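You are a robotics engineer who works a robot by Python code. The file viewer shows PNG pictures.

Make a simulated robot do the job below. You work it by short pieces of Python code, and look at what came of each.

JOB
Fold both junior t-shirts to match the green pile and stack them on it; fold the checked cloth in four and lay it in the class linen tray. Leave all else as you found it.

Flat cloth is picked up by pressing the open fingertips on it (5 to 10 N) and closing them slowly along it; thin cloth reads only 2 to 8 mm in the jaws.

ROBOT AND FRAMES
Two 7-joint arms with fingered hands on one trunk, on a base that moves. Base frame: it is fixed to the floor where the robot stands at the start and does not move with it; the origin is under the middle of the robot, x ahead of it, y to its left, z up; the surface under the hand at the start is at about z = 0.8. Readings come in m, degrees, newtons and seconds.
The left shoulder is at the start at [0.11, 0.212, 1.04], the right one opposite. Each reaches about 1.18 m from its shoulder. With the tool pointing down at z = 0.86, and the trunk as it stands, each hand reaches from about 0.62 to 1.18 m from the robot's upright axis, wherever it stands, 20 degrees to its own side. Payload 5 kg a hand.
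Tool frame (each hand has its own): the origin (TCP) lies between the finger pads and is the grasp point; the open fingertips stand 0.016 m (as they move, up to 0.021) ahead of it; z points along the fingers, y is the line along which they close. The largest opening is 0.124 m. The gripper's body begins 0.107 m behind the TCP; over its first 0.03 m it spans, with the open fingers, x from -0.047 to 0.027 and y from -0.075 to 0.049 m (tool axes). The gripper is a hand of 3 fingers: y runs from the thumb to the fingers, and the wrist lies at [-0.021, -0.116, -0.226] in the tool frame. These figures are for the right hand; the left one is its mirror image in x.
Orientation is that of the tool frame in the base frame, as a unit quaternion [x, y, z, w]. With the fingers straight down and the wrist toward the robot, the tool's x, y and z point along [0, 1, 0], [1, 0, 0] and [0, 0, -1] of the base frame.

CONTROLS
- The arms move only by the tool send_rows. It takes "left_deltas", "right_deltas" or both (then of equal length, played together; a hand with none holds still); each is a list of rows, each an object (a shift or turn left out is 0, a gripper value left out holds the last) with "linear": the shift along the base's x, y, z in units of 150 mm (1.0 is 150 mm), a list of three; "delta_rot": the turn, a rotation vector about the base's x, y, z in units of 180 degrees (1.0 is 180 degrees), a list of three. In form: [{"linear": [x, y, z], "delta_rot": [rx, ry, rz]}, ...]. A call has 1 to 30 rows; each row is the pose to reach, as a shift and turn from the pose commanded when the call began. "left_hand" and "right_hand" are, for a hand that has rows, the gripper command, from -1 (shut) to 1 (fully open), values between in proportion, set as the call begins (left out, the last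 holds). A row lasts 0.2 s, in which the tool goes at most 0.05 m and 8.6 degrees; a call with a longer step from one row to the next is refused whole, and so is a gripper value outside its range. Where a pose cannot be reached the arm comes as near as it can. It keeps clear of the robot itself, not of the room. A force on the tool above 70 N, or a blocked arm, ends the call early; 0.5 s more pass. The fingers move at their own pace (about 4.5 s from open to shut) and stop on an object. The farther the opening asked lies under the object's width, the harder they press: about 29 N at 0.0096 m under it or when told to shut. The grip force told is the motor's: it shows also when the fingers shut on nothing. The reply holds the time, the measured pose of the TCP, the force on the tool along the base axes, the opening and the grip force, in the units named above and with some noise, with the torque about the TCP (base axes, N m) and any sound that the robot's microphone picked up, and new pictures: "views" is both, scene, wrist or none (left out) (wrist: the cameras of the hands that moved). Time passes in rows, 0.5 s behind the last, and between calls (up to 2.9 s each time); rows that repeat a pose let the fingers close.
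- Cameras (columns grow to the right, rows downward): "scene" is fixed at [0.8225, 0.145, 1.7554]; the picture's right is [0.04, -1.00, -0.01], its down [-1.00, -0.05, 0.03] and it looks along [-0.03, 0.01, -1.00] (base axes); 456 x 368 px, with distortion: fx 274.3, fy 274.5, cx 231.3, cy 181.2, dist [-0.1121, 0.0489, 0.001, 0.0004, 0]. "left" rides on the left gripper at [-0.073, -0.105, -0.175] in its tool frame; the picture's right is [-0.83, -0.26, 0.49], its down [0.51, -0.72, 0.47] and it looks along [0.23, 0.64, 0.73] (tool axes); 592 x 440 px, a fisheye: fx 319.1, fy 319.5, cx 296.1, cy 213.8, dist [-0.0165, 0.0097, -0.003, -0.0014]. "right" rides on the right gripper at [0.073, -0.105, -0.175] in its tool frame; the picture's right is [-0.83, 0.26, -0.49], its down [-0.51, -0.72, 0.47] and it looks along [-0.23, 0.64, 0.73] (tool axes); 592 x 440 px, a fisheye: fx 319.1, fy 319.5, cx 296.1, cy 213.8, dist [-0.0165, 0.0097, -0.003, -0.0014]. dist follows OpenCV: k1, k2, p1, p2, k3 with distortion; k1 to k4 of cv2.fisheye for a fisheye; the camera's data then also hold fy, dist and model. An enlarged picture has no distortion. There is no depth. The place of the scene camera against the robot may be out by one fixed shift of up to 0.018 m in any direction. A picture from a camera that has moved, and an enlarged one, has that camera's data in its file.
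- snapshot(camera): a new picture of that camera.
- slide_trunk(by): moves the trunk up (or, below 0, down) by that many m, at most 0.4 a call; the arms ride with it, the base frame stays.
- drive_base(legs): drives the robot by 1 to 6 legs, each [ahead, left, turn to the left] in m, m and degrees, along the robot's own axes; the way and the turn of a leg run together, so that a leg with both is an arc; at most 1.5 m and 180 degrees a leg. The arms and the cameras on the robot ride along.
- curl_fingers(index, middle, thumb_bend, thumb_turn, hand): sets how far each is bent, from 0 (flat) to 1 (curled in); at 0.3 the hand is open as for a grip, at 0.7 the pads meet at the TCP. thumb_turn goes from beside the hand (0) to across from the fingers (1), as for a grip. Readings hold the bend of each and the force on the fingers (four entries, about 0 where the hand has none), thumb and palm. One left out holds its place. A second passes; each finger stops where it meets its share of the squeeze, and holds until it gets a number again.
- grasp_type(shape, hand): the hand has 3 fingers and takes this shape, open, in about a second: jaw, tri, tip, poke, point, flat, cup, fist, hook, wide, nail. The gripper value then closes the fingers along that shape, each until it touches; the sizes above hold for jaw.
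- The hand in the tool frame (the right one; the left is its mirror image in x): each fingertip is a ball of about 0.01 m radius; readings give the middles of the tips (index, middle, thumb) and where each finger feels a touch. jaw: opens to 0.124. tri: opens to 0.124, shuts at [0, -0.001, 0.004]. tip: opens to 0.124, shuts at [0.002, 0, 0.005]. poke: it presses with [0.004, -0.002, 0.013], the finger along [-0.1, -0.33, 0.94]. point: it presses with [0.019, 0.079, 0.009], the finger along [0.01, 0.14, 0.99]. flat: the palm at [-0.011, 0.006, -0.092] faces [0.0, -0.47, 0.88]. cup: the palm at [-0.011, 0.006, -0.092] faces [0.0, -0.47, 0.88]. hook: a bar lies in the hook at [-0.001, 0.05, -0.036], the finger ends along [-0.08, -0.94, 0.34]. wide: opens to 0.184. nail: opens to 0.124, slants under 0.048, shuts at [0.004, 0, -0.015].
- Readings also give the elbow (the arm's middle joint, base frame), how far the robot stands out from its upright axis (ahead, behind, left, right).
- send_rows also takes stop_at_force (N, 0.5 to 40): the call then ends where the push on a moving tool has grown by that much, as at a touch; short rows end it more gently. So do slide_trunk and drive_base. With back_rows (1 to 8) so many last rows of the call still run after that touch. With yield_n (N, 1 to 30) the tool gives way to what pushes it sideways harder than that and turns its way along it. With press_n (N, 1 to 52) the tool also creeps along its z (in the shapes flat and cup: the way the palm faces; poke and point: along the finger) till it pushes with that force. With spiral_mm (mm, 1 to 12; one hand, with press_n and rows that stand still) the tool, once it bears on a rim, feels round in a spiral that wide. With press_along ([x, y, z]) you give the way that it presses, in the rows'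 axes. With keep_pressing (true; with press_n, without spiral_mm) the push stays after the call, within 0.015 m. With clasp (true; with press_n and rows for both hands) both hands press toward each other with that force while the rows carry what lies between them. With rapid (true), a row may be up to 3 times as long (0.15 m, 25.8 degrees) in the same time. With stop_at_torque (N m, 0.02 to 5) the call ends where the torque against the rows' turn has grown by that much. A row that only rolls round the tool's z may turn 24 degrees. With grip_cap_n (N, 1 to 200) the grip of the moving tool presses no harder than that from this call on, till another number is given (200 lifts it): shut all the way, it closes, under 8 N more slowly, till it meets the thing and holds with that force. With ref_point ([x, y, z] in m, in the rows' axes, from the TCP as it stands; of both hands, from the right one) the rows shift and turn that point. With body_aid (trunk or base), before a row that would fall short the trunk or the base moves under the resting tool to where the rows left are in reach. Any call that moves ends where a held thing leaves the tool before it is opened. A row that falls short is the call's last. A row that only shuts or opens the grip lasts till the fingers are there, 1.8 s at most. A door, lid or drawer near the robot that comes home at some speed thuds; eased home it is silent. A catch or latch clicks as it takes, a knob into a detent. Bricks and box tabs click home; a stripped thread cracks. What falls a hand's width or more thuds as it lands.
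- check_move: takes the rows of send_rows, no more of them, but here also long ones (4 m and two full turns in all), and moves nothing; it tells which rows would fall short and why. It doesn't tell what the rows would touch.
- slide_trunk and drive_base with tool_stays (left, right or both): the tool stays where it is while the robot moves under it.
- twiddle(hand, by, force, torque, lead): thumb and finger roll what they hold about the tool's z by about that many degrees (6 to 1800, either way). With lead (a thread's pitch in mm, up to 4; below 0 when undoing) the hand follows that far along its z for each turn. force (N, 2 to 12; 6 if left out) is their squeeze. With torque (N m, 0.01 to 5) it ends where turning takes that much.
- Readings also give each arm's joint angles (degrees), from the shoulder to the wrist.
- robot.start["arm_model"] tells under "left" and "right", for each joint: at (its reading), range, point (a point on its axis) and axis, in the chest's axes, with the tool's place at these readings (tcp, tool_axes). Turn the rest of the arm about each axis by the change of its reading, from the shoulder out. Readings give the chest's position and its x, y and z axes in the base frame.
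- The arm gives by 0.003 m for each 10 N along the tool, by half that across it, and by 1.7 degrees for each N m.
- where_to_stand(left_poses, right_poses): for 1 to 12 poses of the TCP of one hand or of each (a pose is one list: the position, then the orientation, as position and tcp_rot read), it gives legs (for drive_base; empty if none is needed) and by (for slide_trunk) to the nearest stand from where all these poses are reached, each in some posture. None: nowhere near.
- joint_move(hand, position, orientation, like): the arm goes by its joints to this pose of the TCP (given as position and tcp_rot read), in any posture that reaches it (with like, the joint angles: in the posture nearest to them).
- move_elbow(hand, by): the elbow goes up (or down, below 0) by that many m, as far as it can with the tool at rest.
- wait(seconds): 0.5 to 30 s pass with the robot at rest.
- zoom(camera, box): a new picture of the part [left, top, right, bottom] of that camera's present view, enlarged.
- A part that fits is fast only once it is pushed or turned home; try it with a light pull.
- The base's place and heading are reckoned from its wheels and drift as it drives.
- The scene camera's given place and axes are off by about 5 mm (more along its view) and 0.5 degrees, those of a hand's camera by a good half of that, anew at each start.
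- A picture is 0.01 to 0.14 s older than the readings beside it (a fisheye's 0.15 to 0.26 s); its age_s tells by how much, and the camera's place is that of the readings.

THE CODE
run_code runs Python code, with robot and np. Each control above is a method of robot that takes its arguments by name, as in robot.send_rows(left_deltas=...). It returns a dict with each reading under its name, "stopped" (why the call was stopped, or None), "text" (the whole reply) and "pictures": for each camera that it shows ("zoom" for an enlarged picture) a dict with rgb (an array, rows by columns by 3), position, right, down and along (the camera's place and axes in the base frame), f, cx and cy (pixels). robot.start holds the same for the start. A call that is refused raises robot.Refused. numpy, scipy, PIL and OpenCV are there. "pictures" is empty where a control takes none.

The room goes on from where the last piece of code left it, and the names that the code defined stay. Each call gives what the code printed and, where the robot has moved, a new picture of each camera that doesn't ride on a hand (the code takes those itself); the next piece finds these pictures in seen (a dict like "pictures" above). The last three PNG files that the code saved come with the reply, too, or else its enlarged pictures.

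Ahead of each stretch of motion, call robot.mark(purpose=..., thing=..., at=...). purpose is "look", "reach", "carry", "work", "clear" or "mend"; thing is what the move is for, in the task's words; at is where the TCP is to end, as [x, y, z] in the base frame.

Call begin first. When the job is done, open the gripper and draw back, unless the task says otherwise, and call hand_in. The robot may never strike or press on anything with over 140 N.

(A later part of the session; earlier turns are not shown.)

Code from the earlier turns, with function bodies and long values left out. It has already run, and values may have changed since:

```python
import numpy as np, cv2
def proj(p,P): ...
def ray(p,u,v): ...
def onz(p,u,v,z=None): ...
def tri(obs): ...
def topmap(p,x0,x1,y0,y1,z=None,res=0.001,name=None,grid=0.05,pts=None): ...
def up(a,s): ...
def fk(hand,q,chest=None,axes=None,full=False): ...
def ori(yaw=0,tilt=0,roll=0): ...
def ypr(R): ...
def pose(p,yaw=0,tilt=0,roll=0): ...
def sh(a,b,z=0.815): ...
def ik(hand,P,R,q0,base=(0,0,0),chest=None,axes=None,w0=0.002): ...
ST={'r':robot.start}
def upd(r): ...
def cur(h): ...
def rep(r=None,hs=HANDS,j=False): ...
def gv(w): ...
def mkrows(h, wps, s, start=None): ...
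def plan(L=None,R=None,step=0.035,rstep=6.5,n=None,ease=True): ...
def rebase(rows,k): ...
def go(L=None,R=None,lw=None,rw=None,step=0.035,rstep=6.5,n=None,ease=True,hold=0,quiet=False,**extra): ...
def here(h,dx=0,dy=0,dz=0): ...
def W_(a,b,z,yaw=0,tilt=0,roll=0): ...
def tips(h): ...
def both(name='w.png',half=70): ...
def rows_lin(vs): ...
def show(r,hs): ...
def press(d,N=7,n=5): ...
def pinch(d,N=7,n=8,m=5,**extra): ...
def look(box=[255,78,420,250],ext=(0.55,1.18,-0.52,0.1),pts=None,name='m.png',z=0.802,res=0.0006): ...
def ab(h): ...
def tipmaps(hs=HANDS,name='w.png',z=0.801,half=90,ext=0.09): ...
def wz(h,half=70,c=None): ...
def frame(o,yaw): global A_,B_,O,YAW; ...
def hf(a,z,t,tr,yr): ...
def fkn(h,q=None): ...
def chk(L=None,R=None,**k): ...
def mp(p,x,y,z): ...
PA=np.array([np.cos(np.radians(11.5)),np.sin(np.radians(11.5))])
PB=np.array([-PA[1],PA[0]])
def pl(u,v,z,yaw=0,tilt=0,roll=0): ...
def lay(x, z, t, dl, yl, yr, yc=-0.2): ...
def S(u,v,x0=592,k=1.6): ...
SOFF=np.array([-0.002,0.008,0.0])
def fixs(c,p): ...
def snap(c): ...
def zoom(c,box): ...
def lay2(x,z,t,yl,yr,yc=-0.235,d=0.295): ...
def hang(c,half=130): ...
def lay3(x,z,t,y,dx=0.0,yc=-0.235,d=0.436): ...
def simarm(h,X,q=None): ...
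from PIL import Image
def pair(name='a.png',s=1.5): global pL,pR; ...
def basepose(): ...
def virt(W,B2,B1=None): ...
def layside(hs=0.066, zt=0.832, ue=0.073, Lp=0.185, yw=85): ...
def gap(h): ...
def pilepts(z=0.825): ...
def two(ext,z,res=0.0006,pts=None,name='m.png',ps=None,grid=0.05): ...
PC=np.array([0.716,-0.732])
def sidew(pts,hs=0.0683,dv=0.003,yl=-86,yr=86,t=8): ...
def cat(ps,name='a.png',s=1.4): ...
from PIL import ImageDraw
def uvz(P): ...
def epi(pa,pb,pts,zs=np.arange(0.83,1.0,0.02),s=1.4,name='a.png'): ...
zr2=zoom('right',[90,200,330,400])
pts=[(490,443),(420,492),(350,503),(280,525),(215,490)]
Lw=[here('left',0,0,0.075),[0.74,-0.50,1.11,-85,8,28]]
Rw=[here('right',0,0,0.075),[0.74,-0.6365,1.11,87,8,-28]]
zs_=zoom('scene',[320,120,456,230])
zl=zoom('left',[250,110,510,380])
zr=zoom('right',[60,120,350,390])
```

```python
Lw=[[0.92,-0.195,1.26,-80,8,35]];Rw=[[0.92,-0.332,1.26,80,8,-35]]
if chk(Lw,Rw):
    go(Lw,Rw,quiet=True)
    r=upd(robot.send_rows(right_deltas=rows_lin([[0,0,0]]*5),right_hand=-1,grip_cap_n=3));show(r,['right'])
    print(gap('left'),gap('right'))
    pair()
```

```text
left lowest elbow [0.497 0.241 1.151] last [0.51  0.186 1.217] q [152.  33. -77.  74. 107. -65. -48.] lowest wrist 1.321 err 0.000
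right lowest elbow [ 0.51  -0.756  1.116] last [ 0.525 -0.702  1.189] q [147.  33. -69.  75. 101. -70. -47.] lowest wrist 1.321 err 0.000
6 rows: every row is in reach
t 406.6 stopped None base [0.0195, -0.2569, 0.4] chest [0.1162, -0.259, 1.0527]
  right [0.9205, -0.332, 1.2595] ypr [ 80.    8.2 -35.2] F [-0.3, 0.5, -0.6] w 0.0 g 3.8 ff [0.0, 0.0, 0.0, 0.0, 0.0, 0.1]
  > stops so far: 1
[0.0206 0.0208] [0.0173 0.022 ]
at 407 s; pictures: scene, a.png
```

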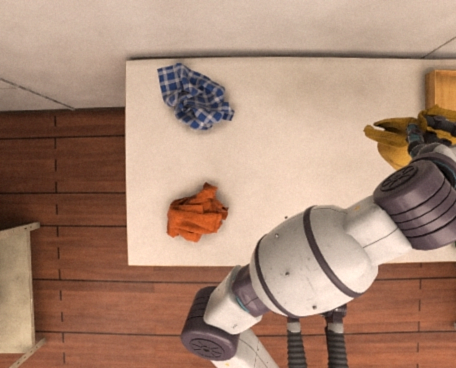

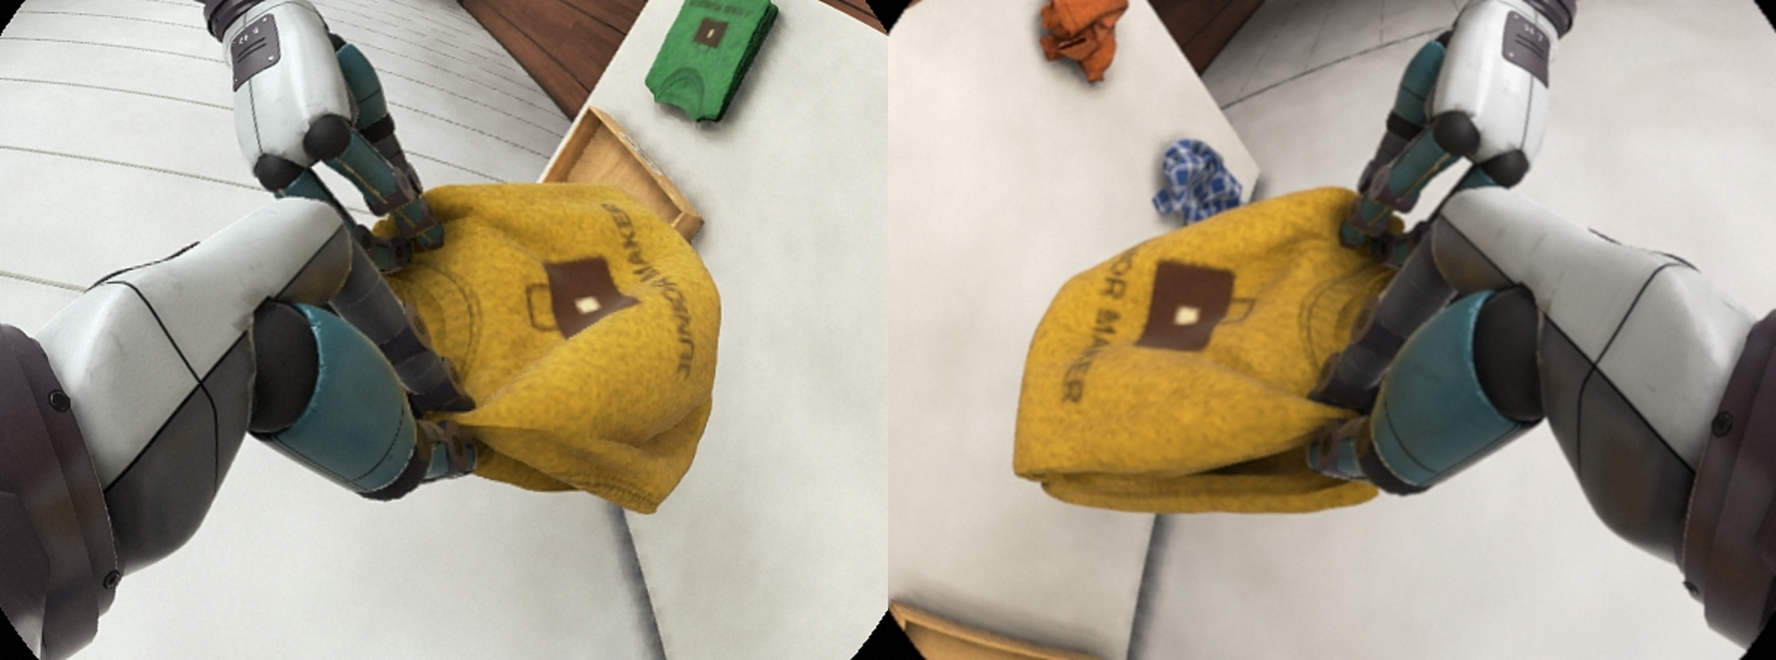

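```python
sk=rows_lin([[0,0,0.04],[0,0,-0.04],[0,0,0.04],[0,0,-0.04],[0,0,0],[0,0,0]])
r=upd(robot.send_rows(left_deltas=sk,right_deltas=sk,rapid=True));show(r,['left','right'])
print(gap('left'),gap('right'))
pair();both('w.png',90)
```

```text
t 408.6 stopped None base [0.0193, -0.2569, 0.4] chest [0.1163, -0.2591, 1.0526]
  left [0.9205, -0.1949, 1.2594] ypr [-79.9   7.9  34.9] F [1.2, -0.5, -0.9] w 0.0 g 16.1 ff [0.1, 0.1, 0.0, 0.0, 0.1, 0.0]
  right [0.9205, -0.332, 1.2592] ypr [ 80.    8.1 -35.1] F [0.0, 0.6, -1.2] w 0.0 g 3.1 ff [0.1, 0.0, 0.0, 0.0, 0.0, 0.0]
  > stops so far: 1
[0.0206 0.0208] [0.0204 0.0225]
at 412 s; pictures: scene, a.png, w.png
```

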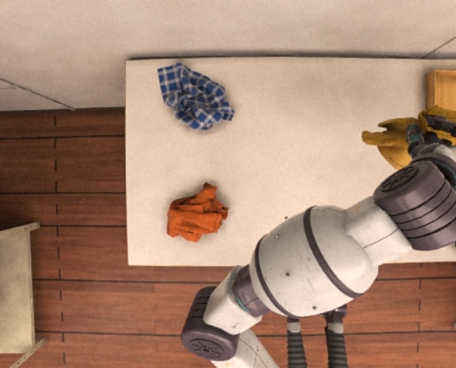

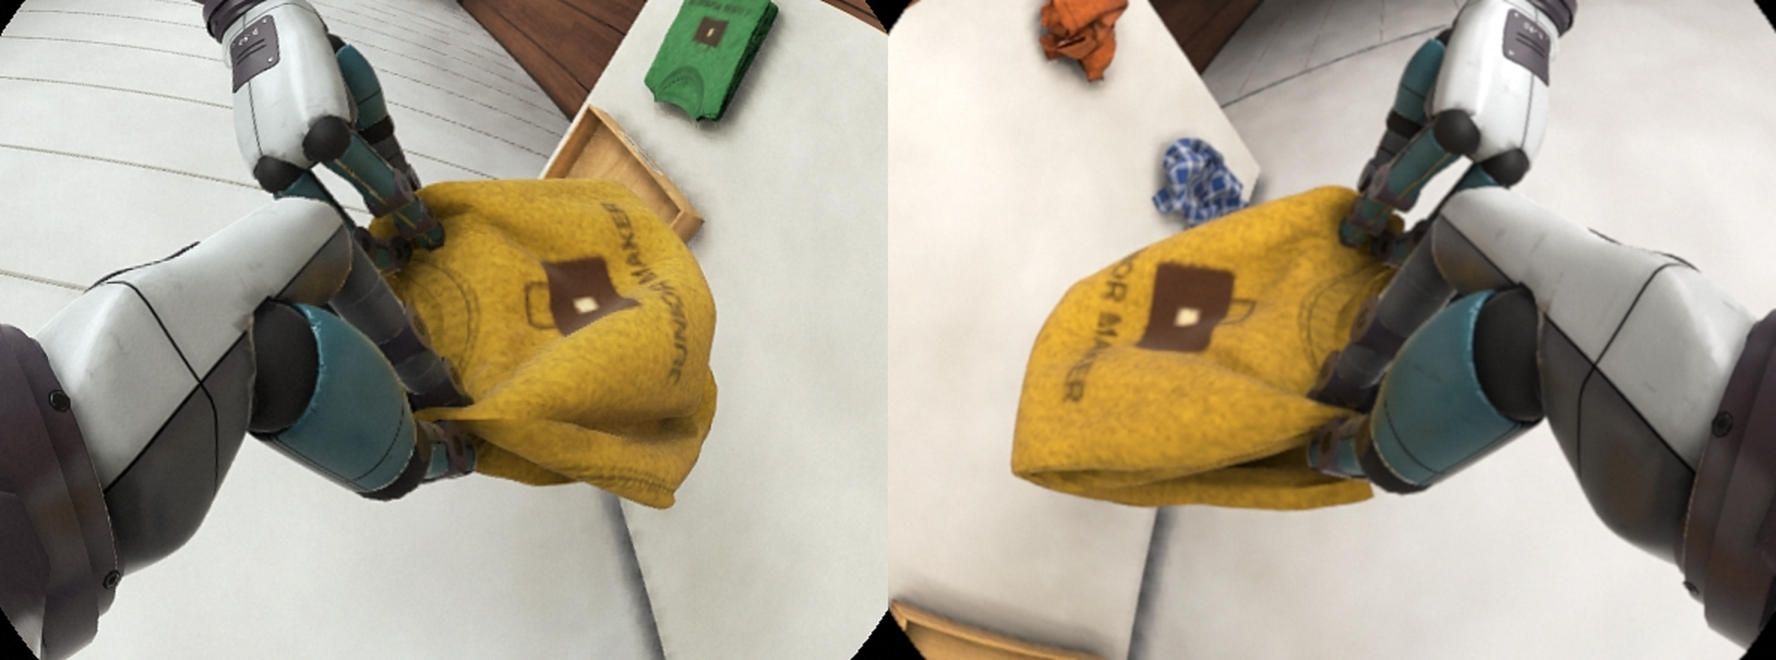

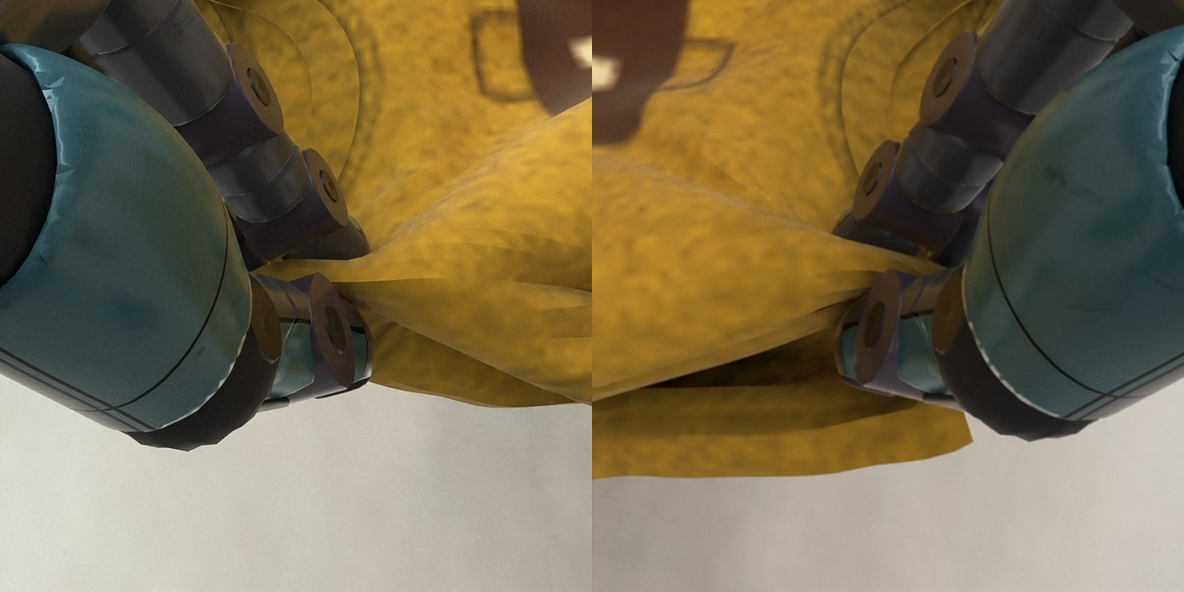

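```python
def sw(pts,hs=0.0685,yl=-84,yr=85,t=8): return [[x,y+hs,z,yl,t,r] for x,y,z,r in pts],[[x,y-hs,z,yr,t,-r] for x,y,z,r in pts]
Lw,Rw=sw([(0.985,-0.125,1.13,24),(0.985,-0.135,1.08,20),(0.975,-0.20,1.03,12),(0.965,-0.255,0.975,3)])
if chk(Lw,Rw,step=0.022):
    go(Lw,Rw,step=0.022,lw=0,rw=0,grip_cap_n=16)
    print(gap('left'),gap('right'))
    pair()
    cat([zoom('scene',[300,90,430,210])],'m.png',1.6)
```

```text
left lowest elbow [0.569 0.144 1.084] last [0.569 0.144 1.084] q [133.  28. -79.  58. 121. -74. -56.] lowest wrist 1.183 err 0.000
right lowest elbow [ 0.577 -0.649  1.059] last [ 0.577 -0.649  1.059] q [129.  26. -70.  57. 114. -78. -55.] lowest wrist 1.183 err 0.000
23 rows: every row is in reach
t 416.7 stopped None base [0.0196, -0.2569, 0.4] chest [0.116, -0.2588, 1.0534]
  left [0.9655, -0.1865, 0.9752] ypr [-84.    8.2   3. ] F [0.1, 0.1, -0.3] w 0.0 g 16.5 ff [0.1, 0.0, 0.0, 0.0, 0.1, 0.1]
  right [0.965, -0.3232, 0.9742] ypr [85.   7.7 -3.1] F [-0.2, -0.1, -0.7] w 0.0 g 15.8 ff [0.1, 0.0, 0.0, 0.1, 0.1, 0.0]
  > left joints allow a turn about the tool's z of: [40.0, -210.0]
  > right joints allow a turn about the tool's z of: [210.0, -40.0]
  > stops so far: 1
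[0.0206 0.0208] [0.0182 0.0186]
at 417 s; pictures: scene, a.png, m.png
```

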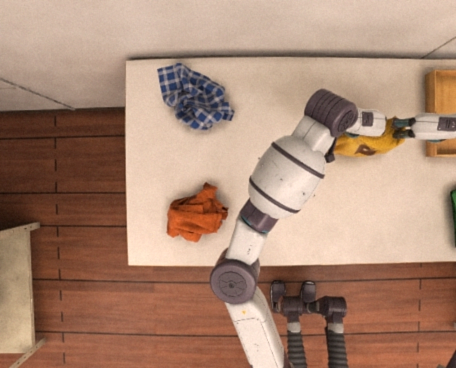

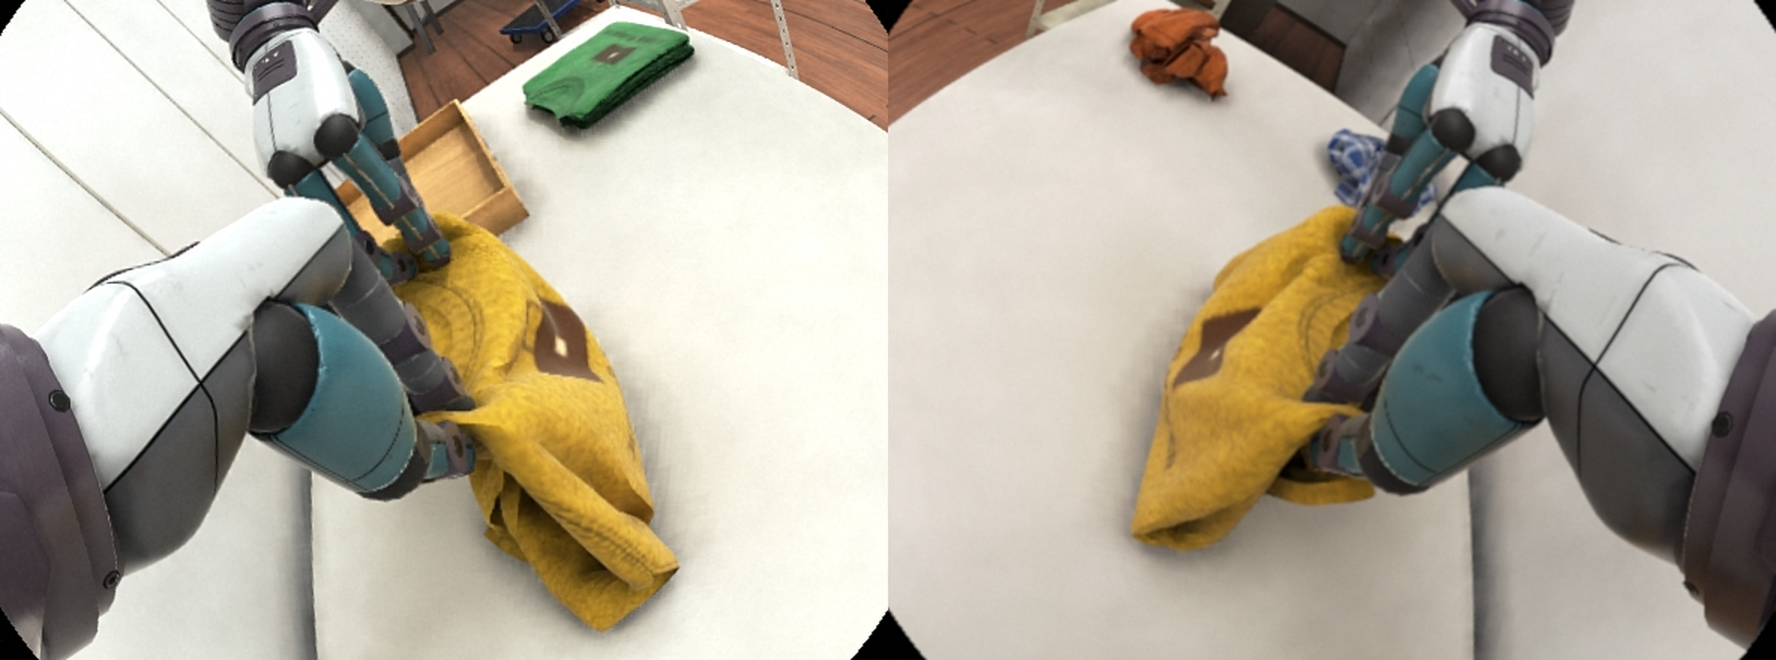

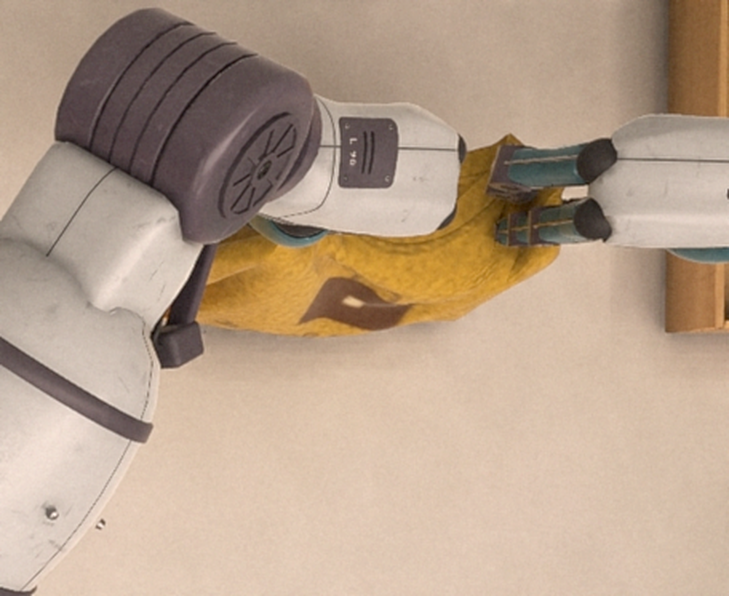

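```python
Lw,Rw=sw([(0.92,-0.25,1.04,20),(0.81,-0.25,0.985,33),(0.71,-0.25,0.91,42),(0.645,-0.25,0.85,45)],yl=-82,yr=82)
if chk(Lw,Rw,step=0.025):
    go(Lw,Rw,step=0.025)
    print(gap('left'),gap('right'))
    pair()
    look([270,110,440,270], ext=(0.5,1.1,-0.55,0.05),z=0.81)
```

```text
left lowest elbow [0.368 0.369 1.015] last [0.368 0.369 1.015] q [122.  64. -88. 143.  43. -42.  -4.] lowest wrist 1.012 err 0.000
right lowest elbow [ 0.385 -0.873  0.975] last [ 0.385 -0.873  0.975] q [112.  61. -77. 143.  44. -48.  -7.] lowest wrist 1.012 err 0.000
20 rows: every row is in reach
t 421.2 stopped None base [0.0195, -0.2569, 0.4] chest [0.116, -0.2588, 1.0529]
  left [0.6449, -0.181, 0.8499] ypr [-82.4   7.6  44.8] F [1.0, -0.4, -0.1] w 0.0 g 16.3 ff [0.0, 0.0, 0.0, 0.0, 0.0, 0.0]
  right [0.6449, -0.3189, 0.851] ypr [ 81.6   8.5 -44.7] F [-0.1, 0.4, -0.2] w 0.0 g 15.9 ff [0.0, 0.1, 0.0, 0.0, 0.0, 0.1]
  > left joints allow a turn about the tool's z of: [230.0, 0.0]
  > right joints allow a turn about the tool's z of: [0.0, -230.0]
  > stops so far: 1
[0.0206 0.0208] [0.0182 0.0186]
at 421 s; pictures: scene, a.png, m.png
```

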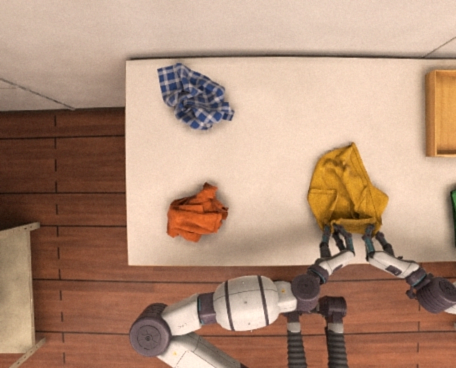

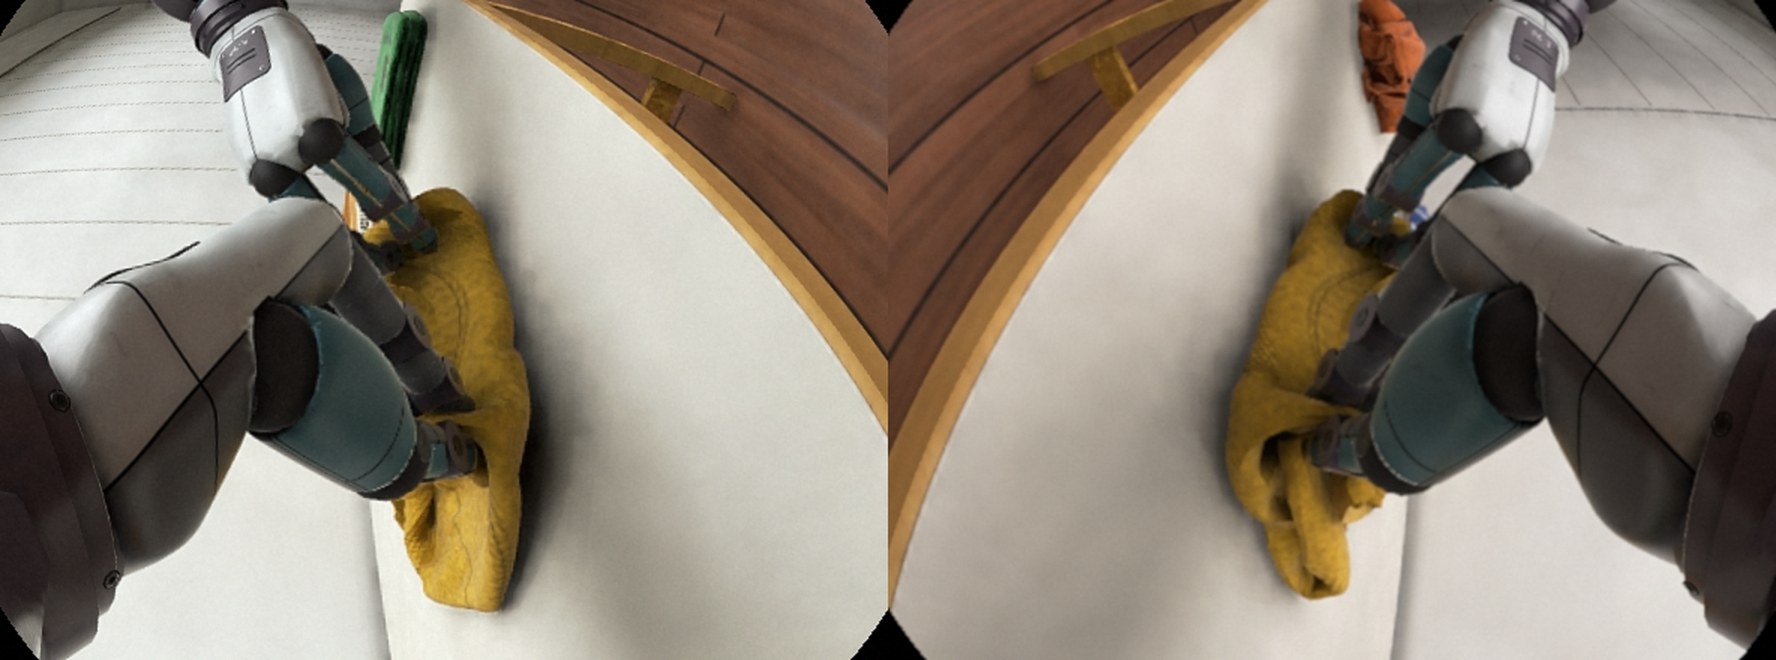

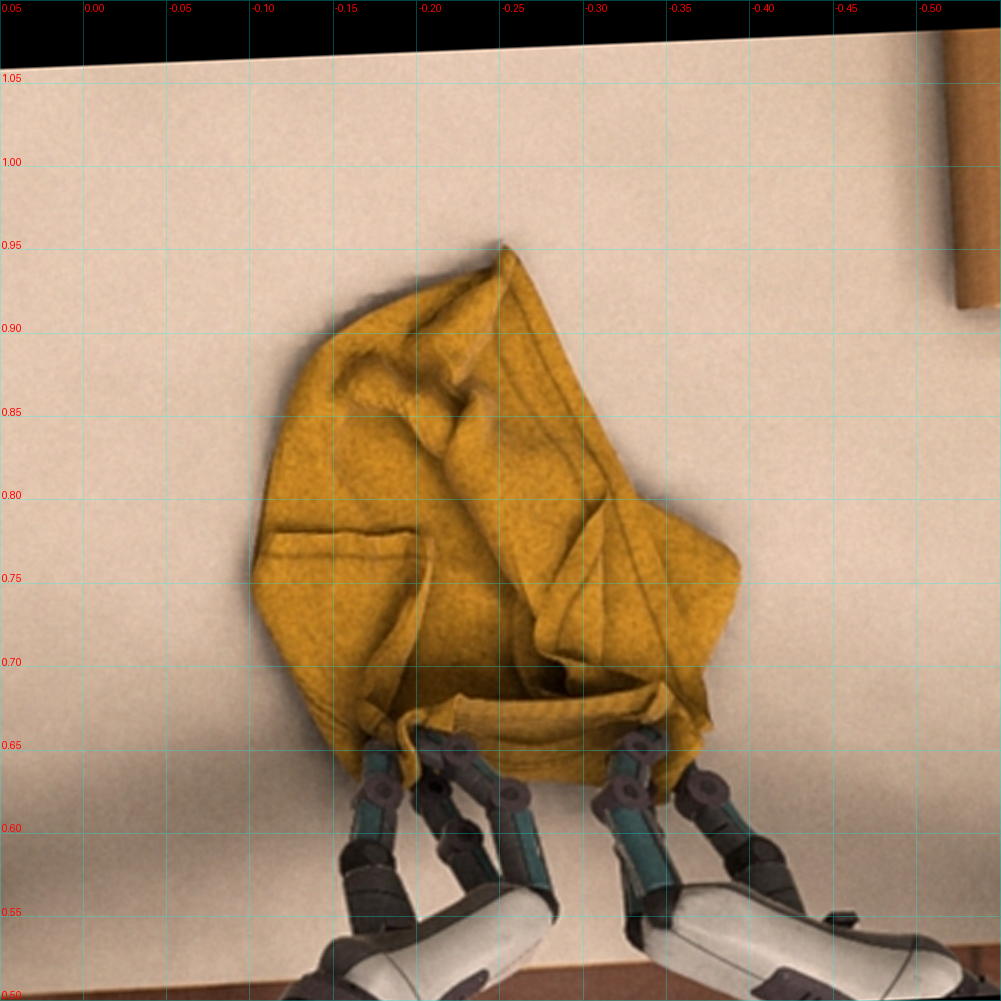

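```python
Rw=[[0.64,-0.328,0.85,82,8,-45],[0.615,-0.335,0.865,80,8,-42]]
Rw2=[[0.615,-0.37,0.92,70,5,-25],[0.68,-0.40,0.93,60,0,-5]]
if chk(None,Rw+Rw2):
    go(None,Rw,rw=0.035,n=8,quiet=True)
    go(None,Rw2)
    pair()
    look([290,130,430,255], ext=(0.55,1.0,-0.48,-0.05),z=0.815,res=0.0005)
```

```text
right lowest elbow [ 0.371 -0.882  0.978] last [ 0.403 -0.867  1.038] q [125.  60. -71. 123.  91. -68.   2.] lowest wrist 1.012 err 0.024
10 rows: right hand would fall short: row 2, 3 (row 2: joint 4 at its end (1 is at the shoulder); short by 0.027 m and 4.0 degrees; another posture of the arm reaches the last pose; with body_aid the robot looks for a place from which the rows are in reach)
right fingertips at the last pose, as now bent (base frame): [[0.674, -0.391, 0.924], [0.697, -0.403, 0.927], [0.674, -0.412, 0.926]]
at 421 s; pictures: scene
```

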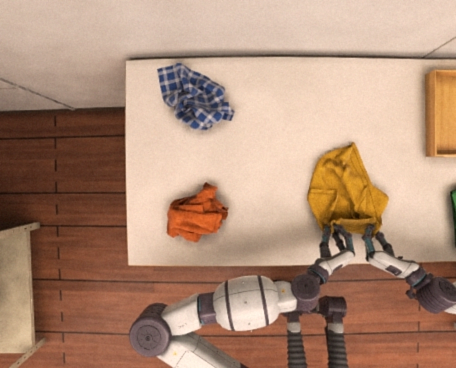

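```python
Rw=[[0.64,-0.328,0.85,82,8,-40],[0.62,-0.335,0.862,82,6,-30]]
Rw2=[[0.625,-0.37,0.92,75,3,-15],[0.68,-0.40,0.93,65,0,-3]]
if chk(None,Rw+Rw2):
    go(None,Rw,rw=0.035,n=8,quiet=True)
    go(None,Rw2)
    pair()
    look([290,130,430,255], ext=(0.55,1.0,-0.48,-0.05),z=0.815,res=0.0005)
```

```text
right lowest elbow [ 0.379 -0.878  0.982] last [ 0.403 -0.867  1.046] q [127.  60. -73. 120.  97. -67.  -5.] lowest wrist 1.019 err 0.000
9 rows: every row is in reach
t 425.2 stopped None base [0.0195, -0.2569, 0.4] chest [0.1162, -0.259, 1.0523]
  right [0.6796, -0.3991, 0.9303] ypr [65.   0.1 -2.9] F [0.0, -0.3, -0.2] w 0.0359 g 0.0 ff [0.1, 0.0, 0.0, 0.0, 0.0, 0.0]
  > right joints allow a turn about the tool's z of: [170.0, -170.0]
  > stops so far: 1
at 425 s; pictures: scene, a.png, m.png
```

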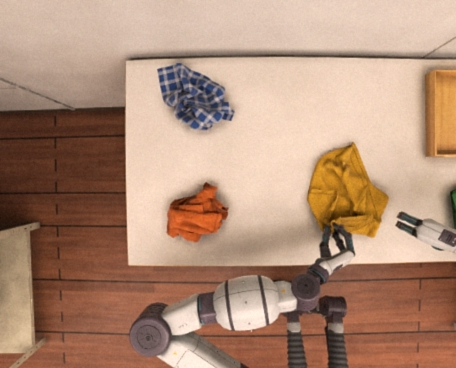

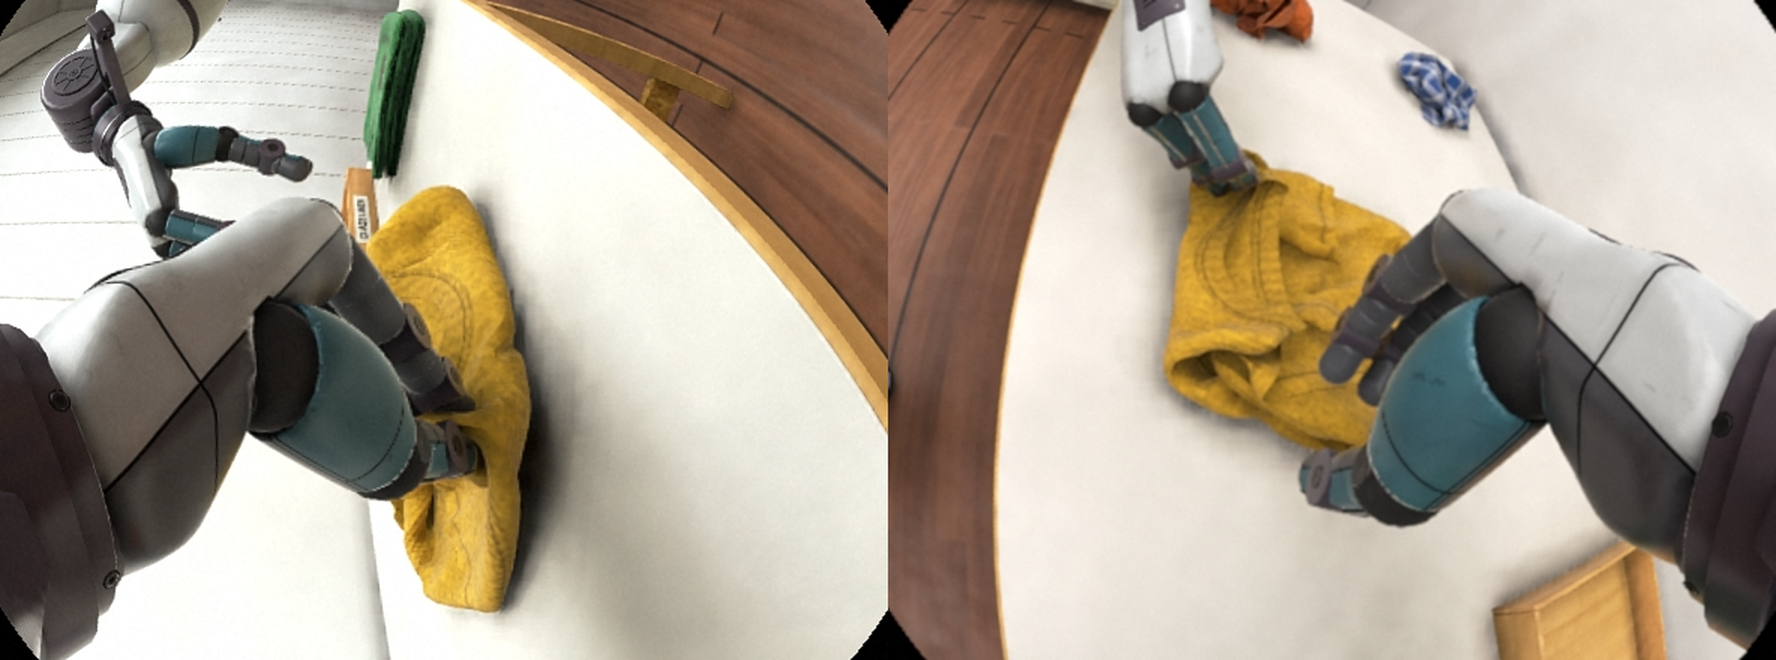

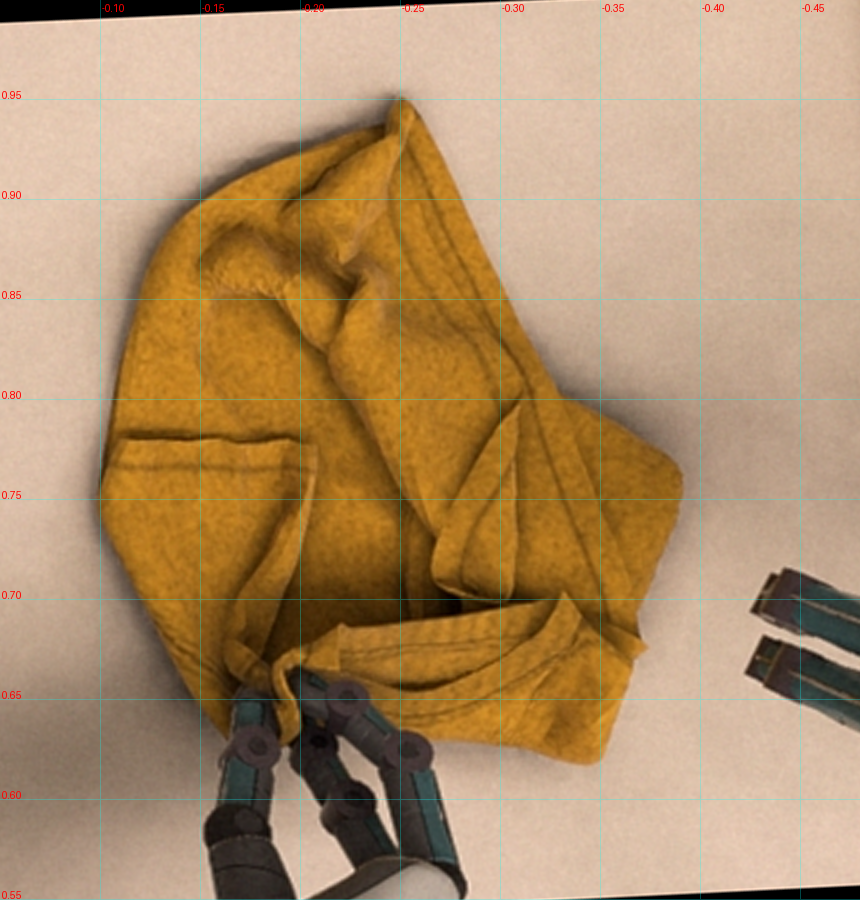

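```python
zr=zoom('right',[170,170,340,320]);zs_=zoom('scene',[335,175,405,245])
cat([zr,zs_],'a.png',1.5)
```

```text
at 425 s; pictures: a.png
```

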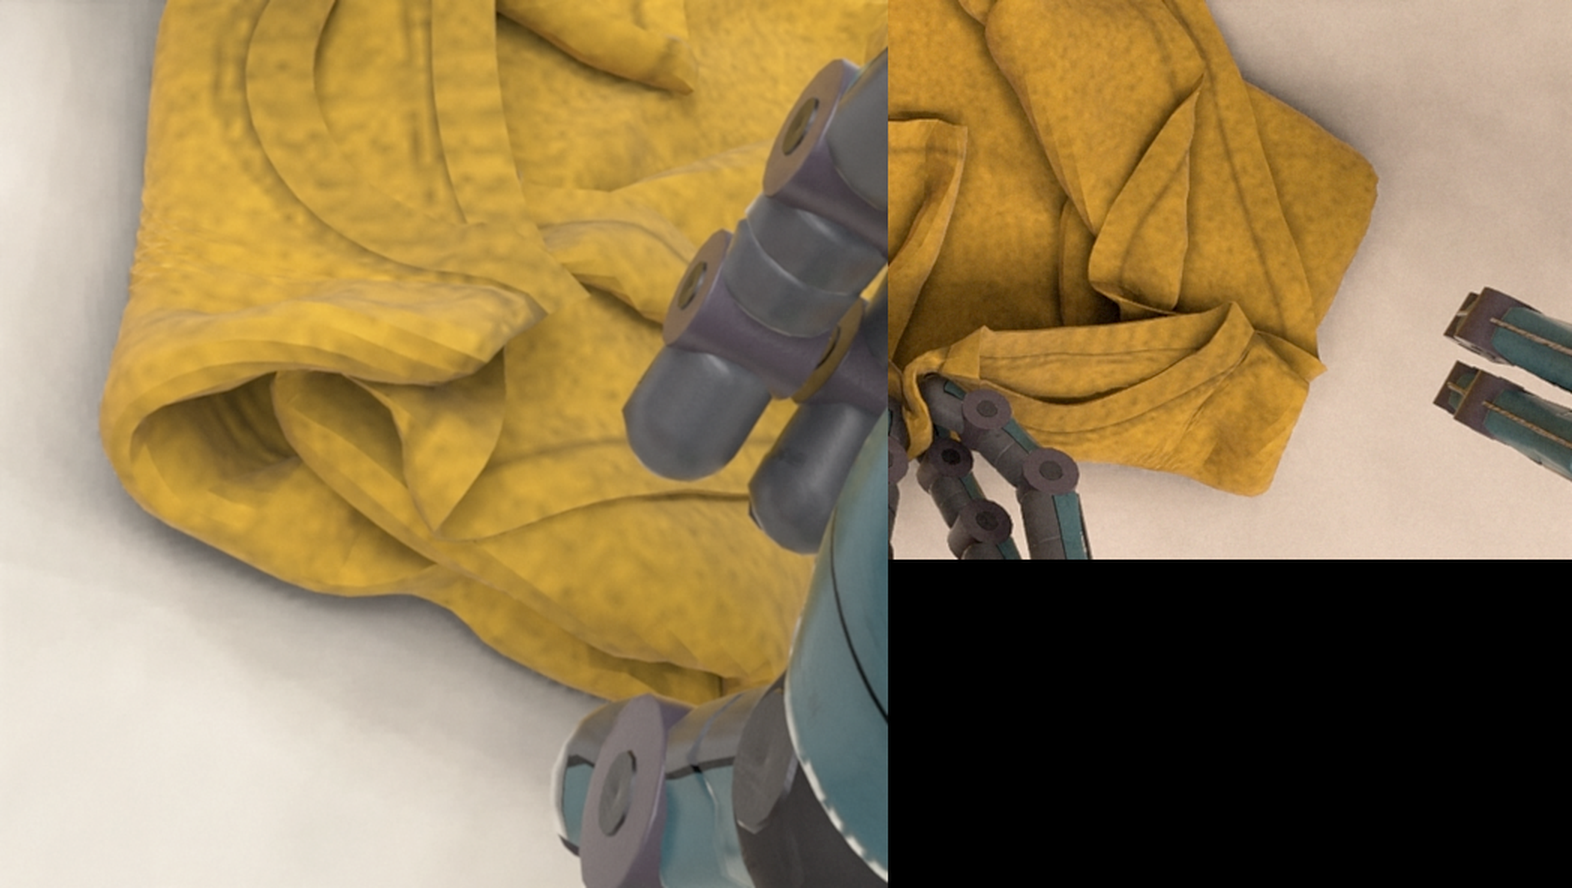

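```python
epi(zs_,zr,[(207,280),(292,305),(313,85),(437,370),(78,127),(345,305)],zs=np.arange(0.80,0.88,0.015),s=1.5)
print(SOFF)
```

```text
[-0.002  0.008  0.   ]
at 425 s; pictures: a.png
```

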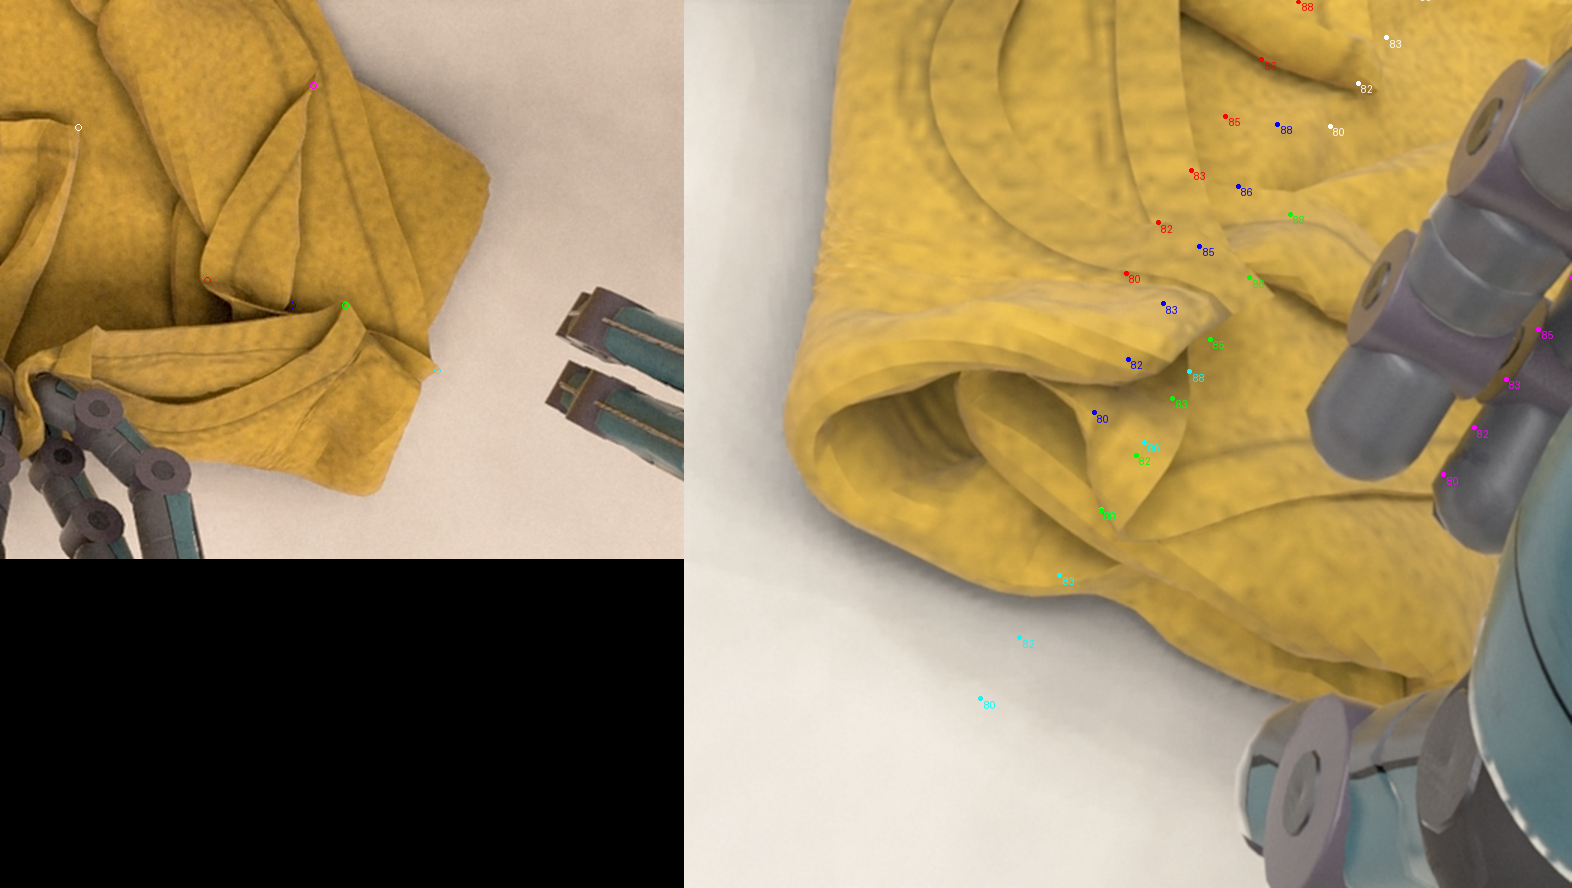

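```python
Rw=[[0.73,-0.31,0.905,72,0,0],[0.738,-0.286,0.868,75,0,0]]
if chk(None,Rw):
    go(None,Rw,rw=0.05)
    print(tips('right'))
    zr=wz('right',110);cat([zr],'a.png',1.3)
    tipmaps(hs=['right'],z=0.83)
```

```text
right lowest elbow [ 0.502 -0.776  1.014] last [ 0.502 -0.776  1.014] q [123.  44. -77. 108.  97. -64. -13.] lowest wrist 1.094 err 0.000
6 rows: every row is in reach
t 426.9 stopped None base [0.0195, -0.2569, 0.4] chest [0.116, -0.259, 1.0519]
  right [0.7376, -0.2864, 0.8679] ypr [74.9 -0.   0. ] F [-0.2, 0.0, -0.5] w 0.0487 g 0.0 ff [0.0, 0.0, 0.0, 0.0, 0.1, 0.0]
  > right joints allow a turn about the tool's z of: [200.0, -160.0]
  > stops so far: 1
[[ 0.73747995 -0.25105477  0.8625    ]
 [ 0.76115703 -0.2577365   0.8638    ]
 [ 0.72792625 -0.32004192  0.865     ]]
at 427 s; pictures: scene, a.png, w.png
```

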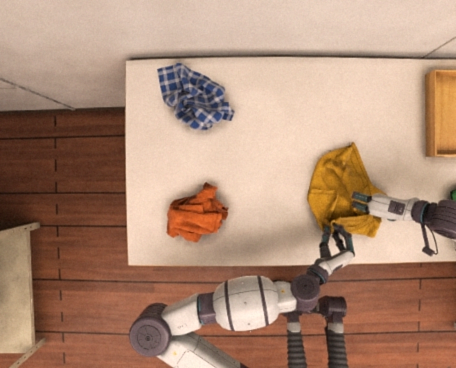

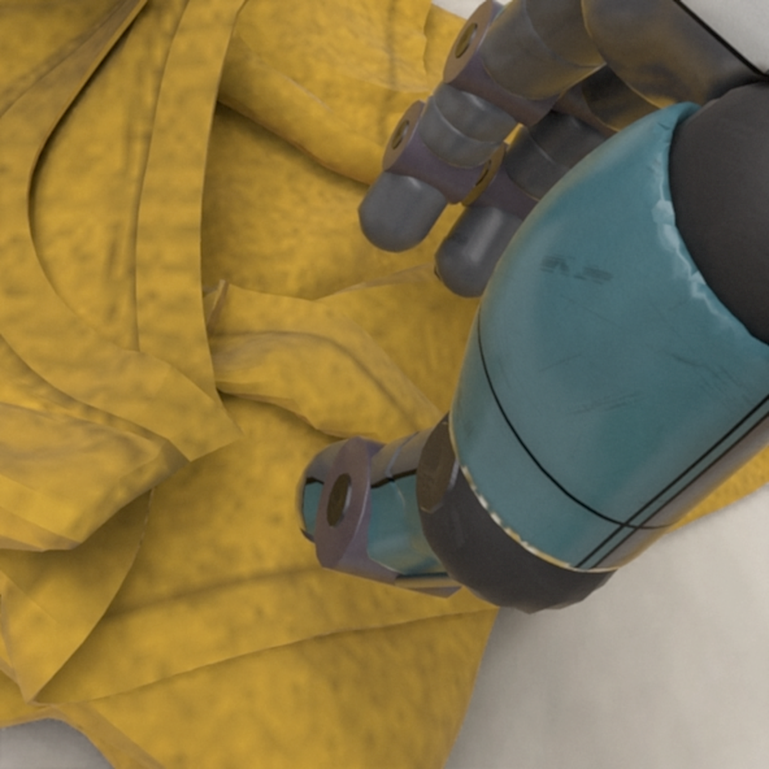

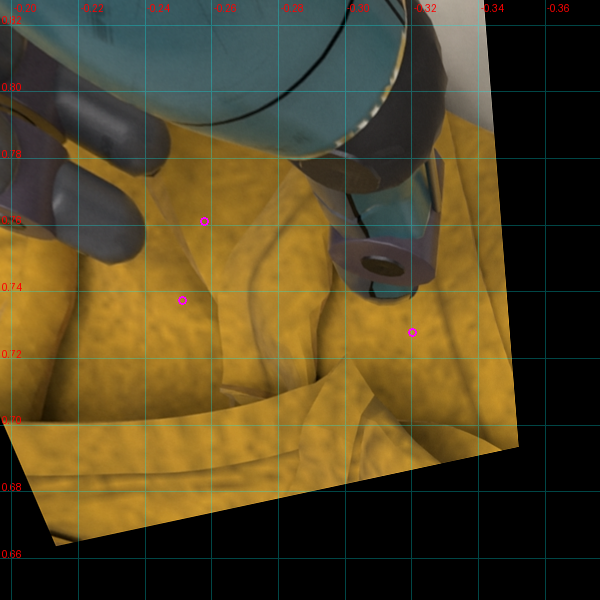

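```python
go(None,[[0.735,-0.281,0.829,75,0,0]],step=0.015,quiet=True)
pinch({'right':[0,0,0]},N=0,n=9,grip_cap_n=16)
print(gap('right'))
go(None,[[0.755,-0.29,0.865,75,0,0],[0.80,-0.305,0.895,72,0,0]],step=0.02)
print(gap('right'))
pair()
look([290,110,430,255], ext=(0.55,1.05,-0.48,-0.05),z=0.815,res=0.0006)
```

```text
t 432.6 stopped None base [0.0195, -0.2569, 0.4] chest [0.1161, -0.2589, 1.0519]
  right [0.7355, -0.2813, 0.8291] ypr [74.8 -0.   0. ] F [0.2, -0.2, 0.8] w 0.0 g 16.0 ff [0.0, 0.1, 0.0, 0.0, 0.0, 0.0]
  > stops so far: 1
[0.0218 0.0188]
t 434.2 stopped None base [0.0195, -0.2569, 0.4] chest [0.1161, -0.2589, 1.0524]
  right [0.8005, -0.3054, 0.8948] ypr [72.3 -0.4  0.1] F [0.0, -0.2, -0.7] w 0.0 g 15.5 ff [0.0, 0.0, 0.0, 0.1, 0.0, 0.1]
  > right joints allow a turn about the tool's z of: [200.0, -150.0]
  > stops so far: 1
[0.0218 0.0188]
at 435 s; pictures: scene, a.png, m.png
```

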